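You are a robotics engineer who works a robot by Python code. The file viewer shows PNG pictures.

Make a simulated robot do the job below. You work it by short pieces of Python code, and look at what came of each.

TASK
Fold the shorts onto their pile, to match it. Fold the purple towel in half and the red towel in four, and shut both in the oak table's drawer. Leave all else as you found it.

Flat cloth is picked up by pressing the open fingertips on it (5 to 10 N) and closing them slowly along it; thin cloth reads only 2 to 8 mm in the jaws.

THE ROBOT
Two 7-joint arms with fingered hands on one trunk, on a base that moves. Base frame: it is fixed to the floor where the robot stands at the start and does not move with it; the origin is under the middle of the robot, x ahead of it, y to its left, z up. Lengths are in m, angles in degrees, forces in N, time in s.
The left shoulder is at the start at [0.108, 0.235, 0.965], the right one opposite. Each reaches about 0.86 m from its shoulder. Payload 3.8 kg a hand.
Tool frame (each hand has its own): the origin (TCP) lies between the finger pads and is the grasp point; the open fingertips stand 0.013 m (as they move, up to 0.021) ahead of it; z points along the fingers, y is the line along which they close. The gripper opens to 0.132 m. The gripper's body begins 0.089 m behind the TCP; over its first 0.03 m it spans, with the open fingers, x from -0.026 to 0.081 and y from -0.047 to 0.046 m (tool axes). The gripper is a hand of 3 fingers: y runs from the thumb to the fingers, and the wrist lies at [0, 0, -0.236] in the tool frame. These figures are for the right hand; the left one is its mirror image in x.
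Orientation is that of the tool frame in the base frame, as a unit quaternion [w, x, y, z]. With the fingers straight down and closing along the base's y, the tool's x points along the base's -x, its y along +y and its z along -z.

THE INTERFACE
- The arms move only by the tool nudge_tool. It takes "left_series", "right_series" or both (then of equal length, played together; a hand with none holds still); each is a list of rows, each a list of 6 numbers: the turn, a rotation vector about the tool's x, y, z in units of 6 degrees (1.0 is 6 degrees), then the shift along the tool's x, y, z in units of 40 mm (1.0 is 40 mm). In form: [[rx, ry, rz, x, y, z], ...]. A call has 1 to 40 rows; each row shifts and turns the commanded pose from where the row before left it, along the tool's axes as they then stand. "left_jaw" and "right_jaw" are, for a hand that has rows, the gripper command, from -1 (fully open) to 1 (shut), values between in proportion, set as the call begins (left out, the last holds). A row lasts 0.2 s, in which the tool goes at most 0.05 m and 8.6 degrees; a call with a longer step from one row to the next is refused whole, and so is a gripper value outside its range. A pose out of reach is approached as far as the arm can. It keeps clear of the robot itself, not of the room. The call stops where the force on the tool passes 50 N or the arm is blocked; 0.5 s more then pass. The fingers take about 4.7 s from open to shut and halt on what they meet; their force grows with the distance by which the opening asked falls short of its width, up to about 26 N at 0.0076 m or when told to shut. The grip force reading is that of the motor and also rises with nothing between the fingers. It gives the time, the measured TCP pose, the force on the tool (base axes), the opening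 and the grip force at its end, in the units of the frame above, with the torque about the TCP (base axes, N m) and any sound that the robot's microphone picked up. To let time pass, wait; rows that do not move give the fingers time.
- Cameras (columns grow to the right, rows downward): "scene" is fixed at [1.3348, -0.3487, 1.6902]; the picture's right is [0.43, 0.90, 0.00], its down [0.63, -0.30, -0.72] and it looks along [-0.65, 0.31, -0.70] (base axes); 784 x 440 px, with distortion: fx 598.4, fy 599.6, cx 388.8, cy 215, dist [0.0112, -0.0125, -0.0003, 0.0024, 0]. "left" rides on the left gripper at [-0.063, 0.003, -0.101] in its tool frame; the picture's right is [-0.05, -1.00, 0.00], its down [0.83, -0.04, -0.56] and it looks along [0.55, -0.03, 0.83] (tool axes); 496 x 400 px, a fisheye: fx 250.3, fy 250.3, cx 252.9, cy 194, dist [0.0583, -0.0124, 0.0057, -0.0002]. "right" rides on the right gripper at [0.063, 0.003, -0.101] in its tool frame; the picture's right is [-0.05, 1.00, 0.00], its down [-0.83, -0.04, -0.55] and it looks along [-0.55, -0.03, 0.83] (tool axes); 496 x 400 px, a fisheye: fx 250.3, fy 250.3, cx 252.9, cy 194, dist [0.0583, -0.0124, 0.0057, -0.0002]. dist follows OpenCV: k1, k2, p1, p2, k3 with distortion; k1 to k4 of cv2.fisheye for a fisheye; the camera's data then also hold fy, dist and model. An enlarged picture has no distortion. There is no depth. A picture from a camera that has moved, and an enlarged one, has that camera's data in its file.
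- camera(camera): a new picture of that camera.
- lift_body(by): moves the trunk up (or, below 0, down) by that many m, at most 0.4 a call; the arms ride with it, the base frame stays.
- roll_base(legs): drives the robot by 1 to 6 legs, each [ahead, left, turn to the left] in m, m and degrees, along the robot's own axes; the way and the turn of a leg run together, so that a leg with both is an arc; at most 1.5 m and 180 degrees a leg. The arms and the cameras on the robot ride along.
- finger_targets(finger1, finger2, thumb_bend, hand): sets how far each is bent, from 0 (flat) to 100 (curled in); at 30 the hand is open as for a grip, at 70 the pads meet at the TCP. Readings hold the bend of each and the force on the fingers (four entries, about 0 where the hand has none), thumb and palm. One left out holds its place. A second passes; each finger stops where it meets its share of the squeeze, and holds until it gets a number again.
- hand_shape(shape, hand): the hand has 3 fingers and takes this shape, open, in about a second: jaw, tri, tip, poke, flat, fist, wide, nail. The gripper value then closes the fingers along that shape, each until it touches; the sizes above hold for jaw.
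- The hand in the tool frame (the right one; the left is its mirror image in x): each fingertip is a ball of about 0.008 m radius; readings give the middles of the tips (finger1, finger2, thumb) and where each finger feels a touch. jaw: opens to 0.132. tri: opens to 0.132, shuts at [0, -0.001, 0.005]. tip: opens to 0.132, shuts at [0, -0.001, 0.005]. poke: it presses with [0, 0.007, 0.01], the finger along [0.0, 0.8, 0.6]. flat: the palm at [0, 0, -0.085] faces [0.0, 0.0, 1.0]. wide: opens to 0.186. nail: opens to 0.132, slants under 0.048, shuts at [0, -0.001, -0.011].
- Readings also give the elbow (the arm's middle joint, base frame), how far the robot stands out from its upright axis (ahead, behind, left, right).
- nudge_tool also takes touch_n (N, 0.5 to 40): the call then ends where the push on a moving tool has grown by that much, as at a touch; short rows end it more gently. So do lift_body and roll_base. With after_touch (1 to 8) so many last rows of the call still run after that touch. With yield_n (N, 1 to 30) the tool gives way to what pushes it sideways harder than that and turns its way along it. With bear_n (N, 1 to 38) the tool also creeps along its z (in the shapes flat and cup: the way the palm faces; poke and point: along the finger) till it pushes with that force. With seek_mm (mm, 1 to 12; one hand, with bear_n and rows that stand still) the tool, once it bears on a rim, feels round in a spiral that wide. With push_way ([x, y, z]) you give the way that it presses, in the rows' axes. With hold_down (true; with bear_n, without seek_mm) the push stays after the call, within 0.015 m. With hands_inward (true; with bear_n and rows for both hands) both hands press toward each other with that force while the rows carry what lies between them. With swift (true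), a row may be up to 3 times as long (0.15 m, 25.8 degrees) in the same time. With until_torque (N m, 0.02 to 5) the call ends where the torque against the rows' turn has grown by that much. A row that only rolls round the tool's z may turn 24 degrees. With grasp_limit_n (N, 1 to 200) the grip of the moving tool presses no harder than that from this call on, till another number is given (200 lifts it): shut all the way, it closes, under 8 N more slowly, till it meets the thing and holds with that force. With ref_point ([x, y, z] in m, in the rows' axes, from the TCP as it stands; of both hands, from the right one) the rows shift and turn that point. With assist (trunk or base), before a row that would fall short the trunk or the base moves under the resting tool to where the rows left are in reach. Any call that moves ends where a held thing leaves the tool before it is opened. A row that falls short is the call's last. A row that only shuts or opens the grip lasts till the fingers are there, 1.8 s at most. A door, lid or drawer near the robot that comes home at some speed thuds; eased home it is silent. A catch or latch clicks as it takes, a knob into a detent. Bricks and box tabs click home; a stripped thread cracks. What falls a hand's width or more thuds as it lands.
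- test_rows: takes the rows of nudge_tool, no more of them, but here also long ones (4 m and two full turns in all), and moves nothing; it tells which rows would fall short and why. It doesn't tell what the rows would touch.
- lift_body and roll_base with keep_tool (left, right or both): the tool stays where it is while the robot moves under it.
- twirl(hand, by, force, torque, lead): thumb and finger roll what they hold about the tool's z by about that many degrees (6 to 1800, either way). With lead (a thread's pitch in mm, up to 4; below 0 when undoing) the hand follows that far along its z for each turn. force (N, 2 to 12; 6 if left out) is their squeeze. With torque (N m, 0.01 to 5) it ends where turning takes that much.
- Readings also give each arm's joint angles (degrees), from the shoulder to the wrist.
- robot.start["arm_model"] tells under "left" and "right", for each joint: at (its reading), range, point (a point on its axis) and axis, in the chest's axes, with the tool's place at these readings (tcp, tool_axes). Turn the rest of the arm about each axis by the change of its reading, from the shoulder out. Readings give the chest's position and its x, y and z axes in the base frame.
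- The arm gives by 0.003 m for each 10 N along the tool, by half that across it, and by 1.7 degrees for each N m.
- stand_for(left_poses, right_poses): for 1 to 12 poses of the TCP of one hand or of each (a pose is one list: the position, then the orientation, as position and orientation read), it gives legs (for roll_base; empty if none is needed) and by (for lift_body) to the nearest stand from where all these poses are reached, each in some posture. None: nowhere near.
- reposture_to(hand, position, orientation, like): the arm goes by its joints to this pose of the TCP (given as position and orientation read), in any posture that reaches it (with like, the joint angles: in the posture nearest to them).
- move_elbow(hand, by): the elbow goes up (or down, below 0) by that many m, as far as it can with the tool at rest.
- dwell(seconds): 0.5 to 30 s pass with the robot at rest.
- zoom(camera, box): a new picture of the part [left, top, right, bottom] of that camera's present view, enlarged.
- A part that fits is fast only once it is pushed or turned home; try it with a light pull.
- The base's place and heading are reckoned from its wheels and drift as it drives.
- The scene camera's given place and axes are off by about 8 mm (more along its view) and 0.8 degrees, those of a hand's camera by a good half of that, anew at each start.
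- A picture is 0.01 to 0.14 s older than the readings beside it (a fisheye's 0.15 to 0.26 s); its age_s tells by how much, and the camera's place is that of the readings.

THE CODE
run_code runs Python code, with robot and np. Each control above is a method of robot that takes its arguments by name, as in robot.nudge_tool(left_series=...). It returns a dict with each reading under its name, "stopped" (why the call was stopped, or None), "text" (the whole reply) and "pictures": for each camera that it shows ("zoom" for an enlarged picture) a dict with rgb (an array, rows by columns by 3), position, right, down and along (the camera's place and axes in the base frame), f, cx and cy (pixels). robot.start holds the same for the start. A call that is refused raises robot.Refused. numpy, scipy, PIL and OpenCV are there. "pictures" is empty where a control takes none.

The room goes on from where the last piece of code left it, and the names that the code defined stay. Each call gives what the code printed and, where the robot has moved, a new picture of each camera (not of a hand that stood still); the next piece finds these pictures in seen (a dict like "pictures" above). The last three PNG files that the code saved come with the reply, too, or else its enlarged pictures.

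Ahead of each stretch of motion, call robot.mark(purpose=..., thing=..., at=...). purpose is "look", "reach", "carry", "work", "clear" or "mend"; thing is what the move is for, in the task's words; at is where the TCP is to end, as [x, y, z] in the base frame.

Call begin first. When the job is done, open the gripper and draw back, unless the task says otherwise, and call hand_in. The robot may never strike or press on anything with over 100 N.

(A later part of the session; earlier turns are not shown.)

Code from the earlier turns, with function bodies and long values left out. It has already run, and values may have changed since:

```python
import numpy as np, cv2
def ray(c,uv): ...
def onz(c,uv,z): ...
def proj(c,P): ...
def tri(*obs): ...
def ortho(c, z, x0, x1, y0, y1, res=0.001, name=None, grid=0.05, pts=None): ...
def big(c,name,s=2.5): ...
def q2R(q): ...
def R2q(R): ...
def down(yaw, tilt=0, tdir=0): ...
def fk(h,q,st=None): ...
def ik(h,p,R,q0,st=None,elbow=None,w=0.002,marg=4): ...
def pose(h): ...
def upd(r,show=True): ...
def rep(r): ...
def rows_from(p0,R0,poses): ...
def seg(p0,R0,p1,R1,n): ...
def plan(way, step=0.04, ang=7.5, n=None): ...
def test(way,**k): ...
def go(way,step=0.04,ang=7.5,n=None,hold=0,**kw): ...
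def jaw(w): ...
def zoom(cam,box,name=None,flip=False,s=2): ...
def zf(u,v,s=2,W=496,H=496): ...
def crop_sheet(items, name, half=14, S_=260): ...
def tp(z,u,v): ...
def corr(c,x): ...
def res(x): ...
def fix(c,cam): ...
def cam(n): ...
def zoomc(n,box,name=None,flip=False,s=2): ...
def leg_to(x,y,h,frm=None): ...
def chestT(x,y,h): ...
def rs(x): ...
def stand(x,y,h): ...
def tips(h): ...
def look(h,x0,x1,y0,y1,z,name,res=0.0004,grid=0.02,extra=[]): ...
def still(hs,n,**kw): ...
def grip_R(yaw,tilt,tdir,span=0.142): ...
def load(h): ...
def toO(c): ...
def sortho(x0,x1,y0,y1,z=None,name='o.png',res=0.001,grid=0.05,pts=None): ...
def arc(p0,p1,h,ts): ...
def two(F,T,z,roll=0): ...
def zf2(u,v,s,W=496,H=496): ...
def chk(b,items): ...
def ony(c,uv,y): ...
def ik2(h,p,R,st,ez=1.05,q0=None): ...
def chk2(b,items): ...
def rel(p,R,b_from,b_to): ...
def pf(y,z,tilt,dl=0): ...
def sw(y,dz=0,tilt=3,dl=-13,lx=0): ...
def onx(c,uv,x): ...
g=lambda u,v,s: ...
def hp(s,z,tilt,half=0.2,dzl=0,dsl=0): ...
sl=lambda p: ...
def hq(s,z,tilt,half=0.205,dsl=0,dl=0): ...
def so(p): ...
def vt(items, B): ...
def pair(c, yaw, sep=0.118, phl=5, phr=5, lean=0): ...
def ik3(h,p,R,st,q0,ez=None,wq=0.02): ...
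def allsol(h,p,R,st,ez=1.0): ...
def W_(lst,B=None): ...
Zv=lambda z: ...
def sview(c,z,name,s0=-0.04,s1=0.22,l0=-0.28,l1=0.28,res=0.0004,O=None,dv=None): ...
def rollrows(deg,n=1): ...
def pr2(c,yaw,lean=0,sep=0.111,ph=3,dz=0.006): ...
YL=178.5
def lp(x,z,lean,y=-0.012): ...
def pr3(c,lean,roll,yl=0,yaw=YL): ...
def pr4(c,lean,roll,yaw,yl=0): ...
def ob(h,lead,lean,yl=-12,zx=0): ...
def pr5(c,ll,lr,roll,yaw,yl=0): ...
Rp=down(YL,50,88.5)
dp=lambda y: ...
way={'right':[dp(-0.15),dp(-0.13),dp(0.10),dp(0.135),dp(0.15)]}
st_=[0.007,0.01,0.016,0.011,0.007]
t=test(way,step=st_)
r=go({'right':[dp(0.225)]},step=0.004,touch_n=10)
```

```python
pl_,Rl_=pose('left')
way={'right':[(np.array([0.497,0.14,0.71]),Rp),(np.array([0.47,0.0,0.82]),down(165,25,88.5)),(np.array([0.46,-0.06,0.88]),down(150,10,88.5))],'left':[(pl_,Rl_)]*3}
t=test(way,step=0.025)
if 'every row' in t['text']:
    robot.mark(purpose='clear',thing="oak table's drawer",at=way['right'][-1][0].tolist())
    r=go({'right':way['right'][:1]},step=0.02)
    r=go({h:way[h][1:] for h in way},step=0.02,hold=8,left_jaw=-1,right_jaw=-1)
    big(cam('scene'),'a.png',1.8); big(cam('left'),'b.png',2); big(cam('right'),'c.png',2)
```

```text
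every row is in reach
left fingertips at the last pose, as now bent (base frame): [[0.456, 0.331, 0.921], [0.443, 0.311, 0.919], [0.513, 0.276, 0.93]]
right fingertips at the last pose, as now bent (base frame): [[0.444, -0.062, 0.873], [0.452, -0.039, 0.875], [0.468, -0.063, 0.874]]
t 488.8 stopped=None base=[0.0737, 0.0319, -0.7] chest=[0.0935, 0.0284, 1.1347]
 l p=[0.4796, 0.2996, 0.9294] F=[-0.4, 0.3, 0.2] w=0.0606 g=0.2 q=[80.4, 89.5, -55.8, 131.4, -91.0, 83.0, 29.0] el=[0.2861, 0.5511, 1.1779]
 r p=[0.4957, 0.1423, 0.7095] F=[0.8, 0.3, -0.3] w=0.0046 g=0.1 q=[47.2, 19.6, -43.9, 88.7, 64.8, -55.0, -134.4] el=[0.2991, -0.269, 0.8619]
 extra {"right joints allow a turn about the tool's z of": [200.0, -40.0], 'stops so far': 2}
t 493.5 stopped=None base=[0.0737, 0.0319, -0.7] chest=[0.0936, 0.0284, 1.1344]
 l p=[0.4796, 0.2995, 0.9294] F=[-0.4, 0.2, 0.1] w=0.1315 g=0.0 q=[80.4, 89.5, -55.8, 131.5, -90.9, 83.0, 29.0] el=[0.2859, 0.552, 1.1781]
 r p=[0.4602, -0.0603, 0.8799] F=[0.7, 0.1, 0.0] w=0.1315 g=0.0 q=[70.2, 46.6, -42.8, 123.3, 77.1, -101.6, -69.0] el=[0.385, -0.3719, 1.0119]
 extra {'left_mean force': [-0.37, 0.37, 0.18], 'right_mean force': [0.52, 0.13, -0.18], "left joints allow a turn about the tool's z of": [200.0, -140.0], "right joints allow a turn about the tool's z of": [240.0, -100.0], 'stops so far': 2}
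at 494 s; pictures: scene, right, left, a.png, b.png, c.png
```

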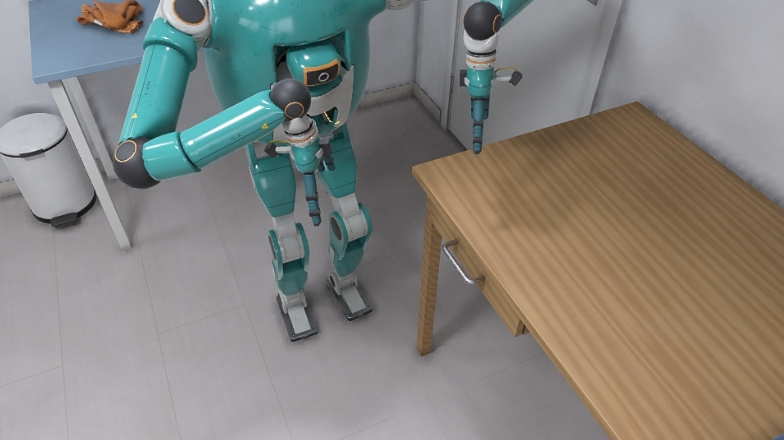

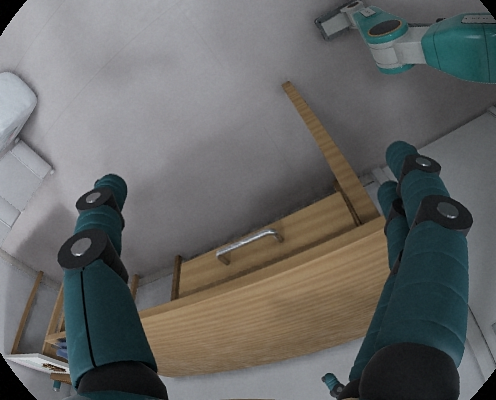

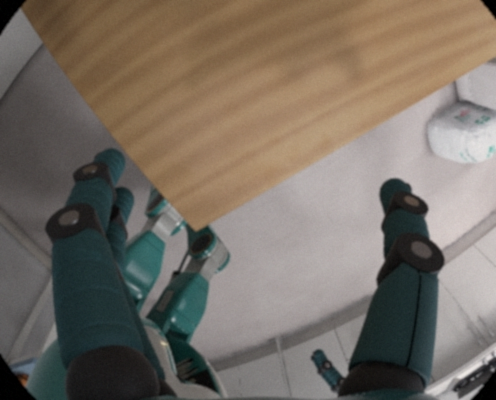

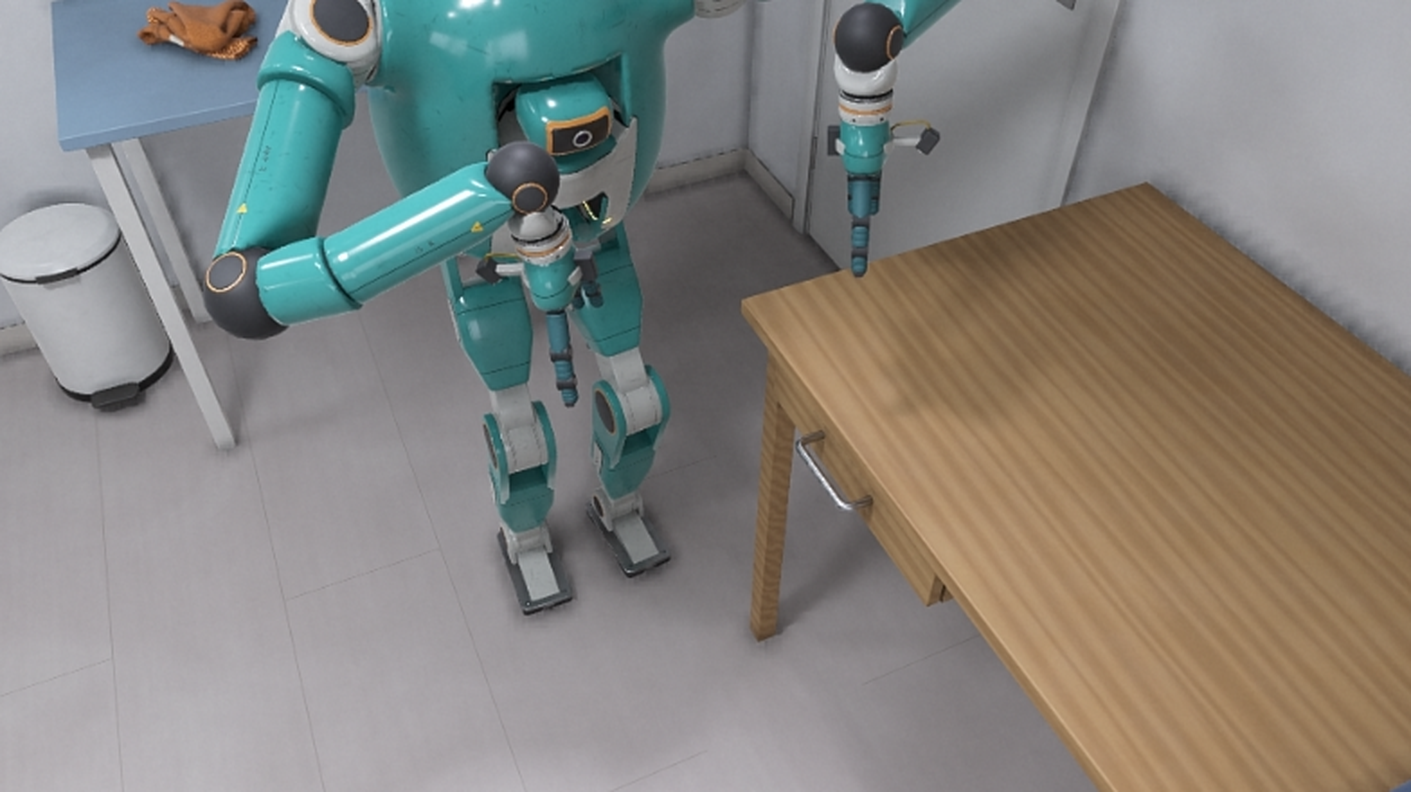

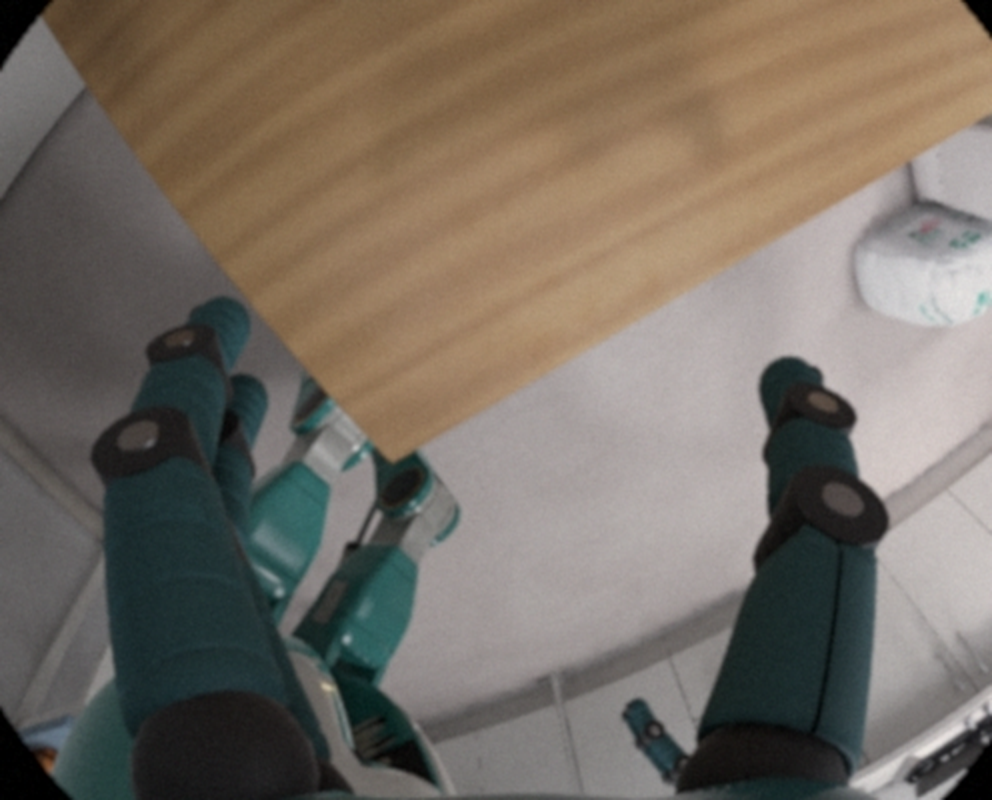

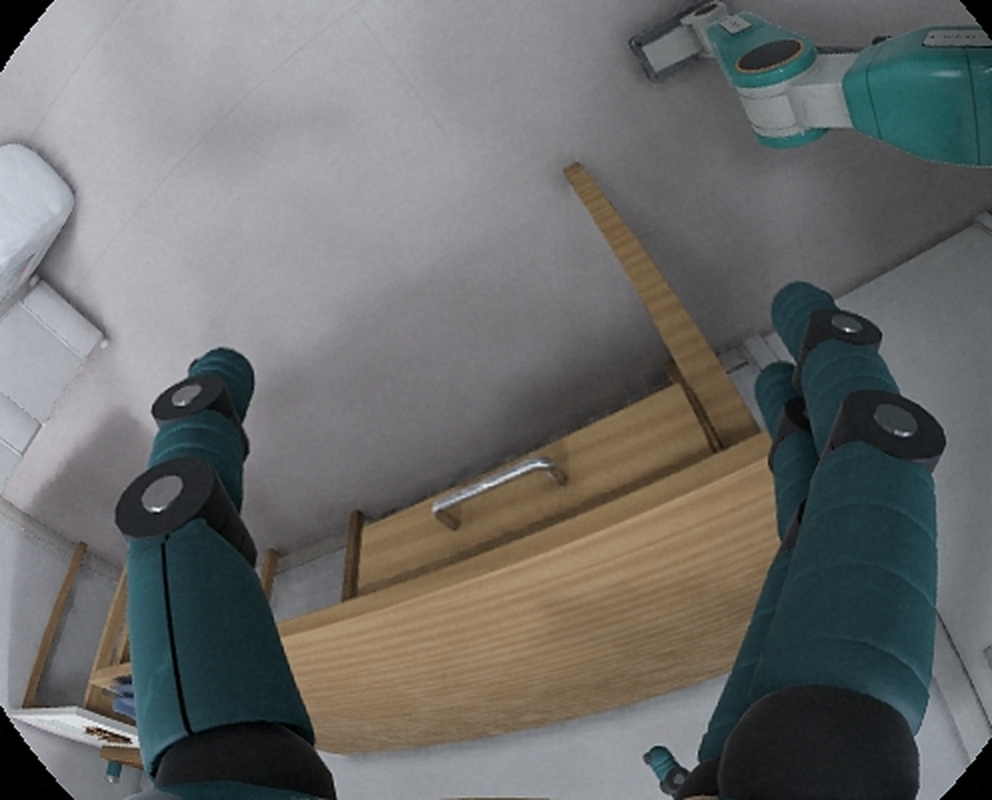

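```python
zoom('scene',(500,312,535,342),'a.png',s=1.2); zoom('right',(160,170,390,320),'b.png',s=2); zoom('scene',(410,180,540,345),'c.png',s=1.5)
```

```text
at 494 s; pictures: a.png, b.png, c.png
```

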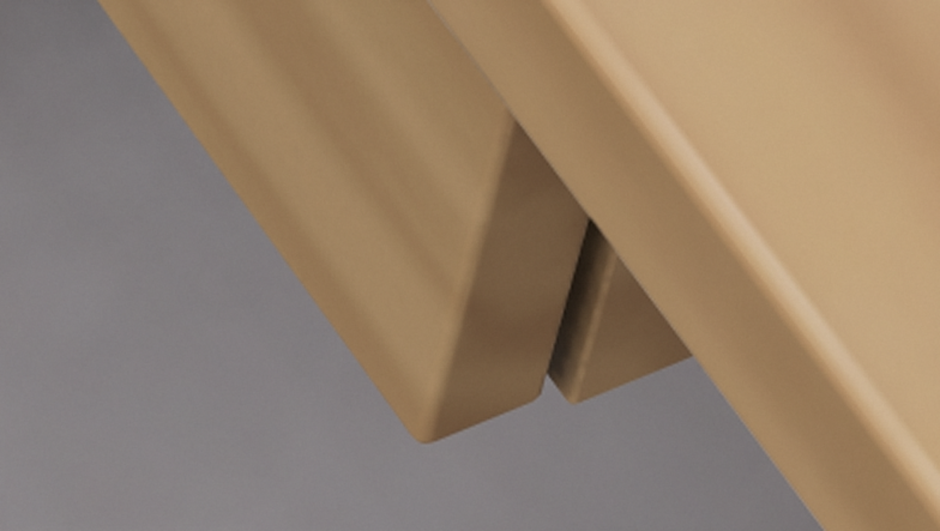

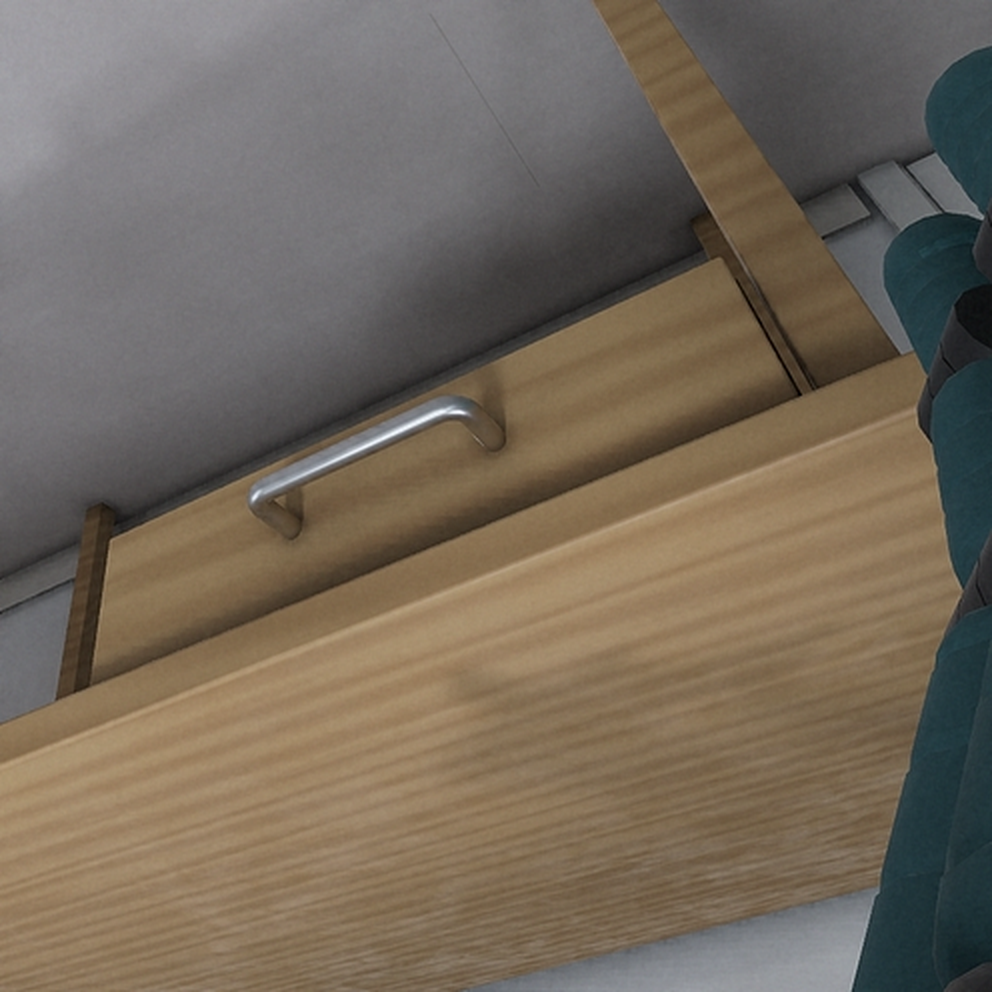

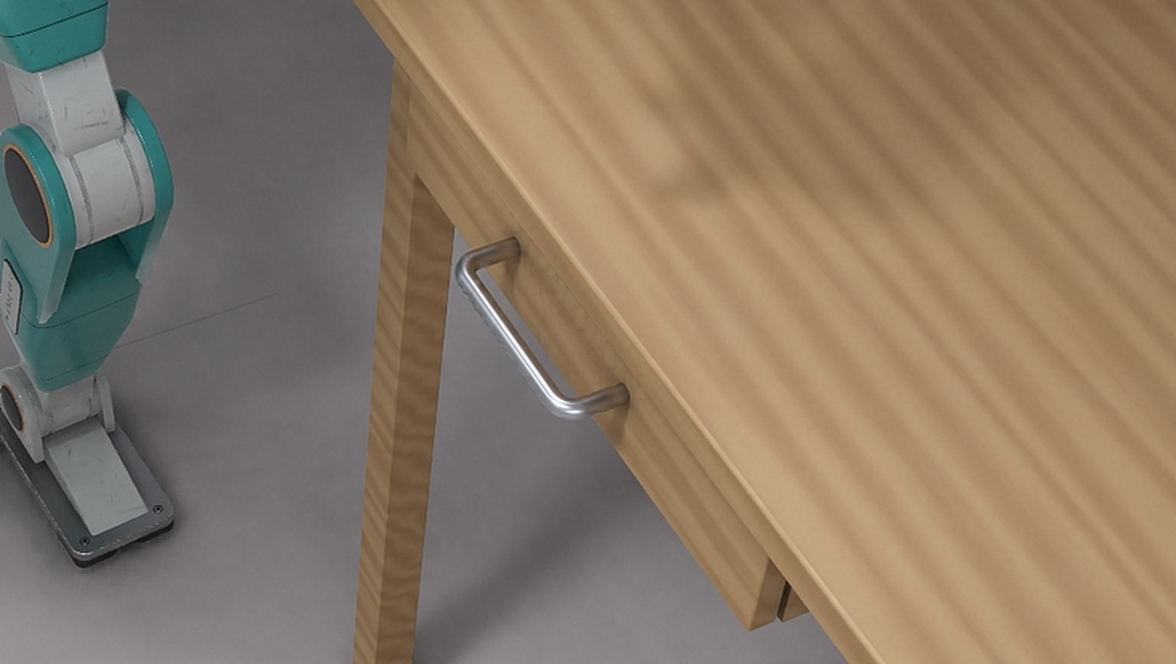

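```python
zb_=zoomc('right',(160,170,390,320))
print('post foot on floor',onz(zb_,[g(98,505,2),g(700,218,2)],0).round(3))
zc_=toO(zoomc('scene',(410,180,540,345)))
print('panel outer bottom corners',tri((zb_,[g(112,538,2)]),(zc_,[g(750,630,1.5)])),tri((zb_,[g(720,258,2)]),(zc_,[g(415,172,1.5)])))
za_=toO(zoomc('scene',(500,312,535,342)))
print('panel outer/inner, frame corner at z=0.64',onz(za_,[g(426,443,1.2),g(541,396,1.2),g(573,404,1.2)],0.64).round(4))
```

```text
post foot on floor [[1.521 0.812 0.   ]
 [0.419 0.847 0.   ]]
panel outer bottom corners (array([0.8089, 0.2149, 0.646 ]), [0.0005, 0.0005]) (array([0.4251, 0.2324, 0.6379]), [0.0033, 0.0033])
panel outer/inner, frame corner at z=0.64 [[0.8071 0.2164 0.64  ]
 [0.8076 0.2326 0.64  ]
 [0.8102 0.2354 0.64  ]]
at 494 s; pictures: 854_zoom.png, 855_zoom.png, 856_zoom.png
```

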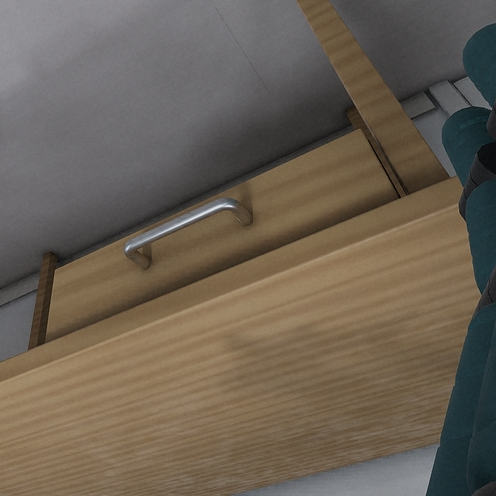

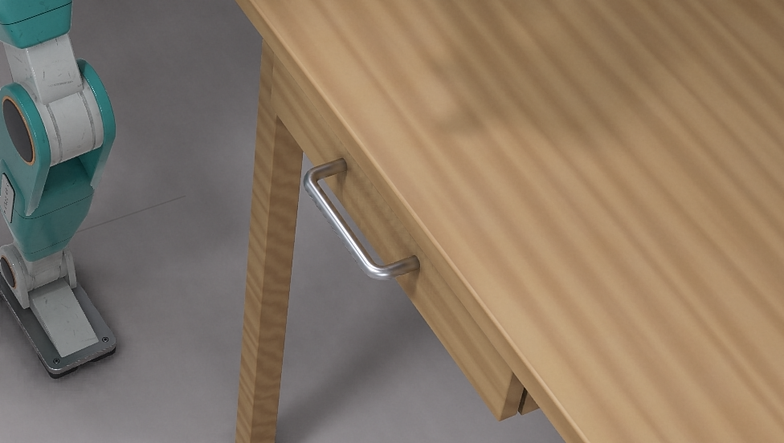

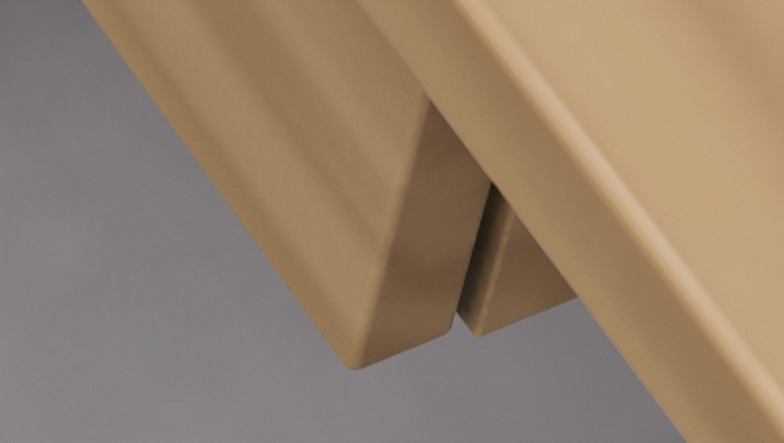

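Request:
hand_in()

```text
Handed in.
```

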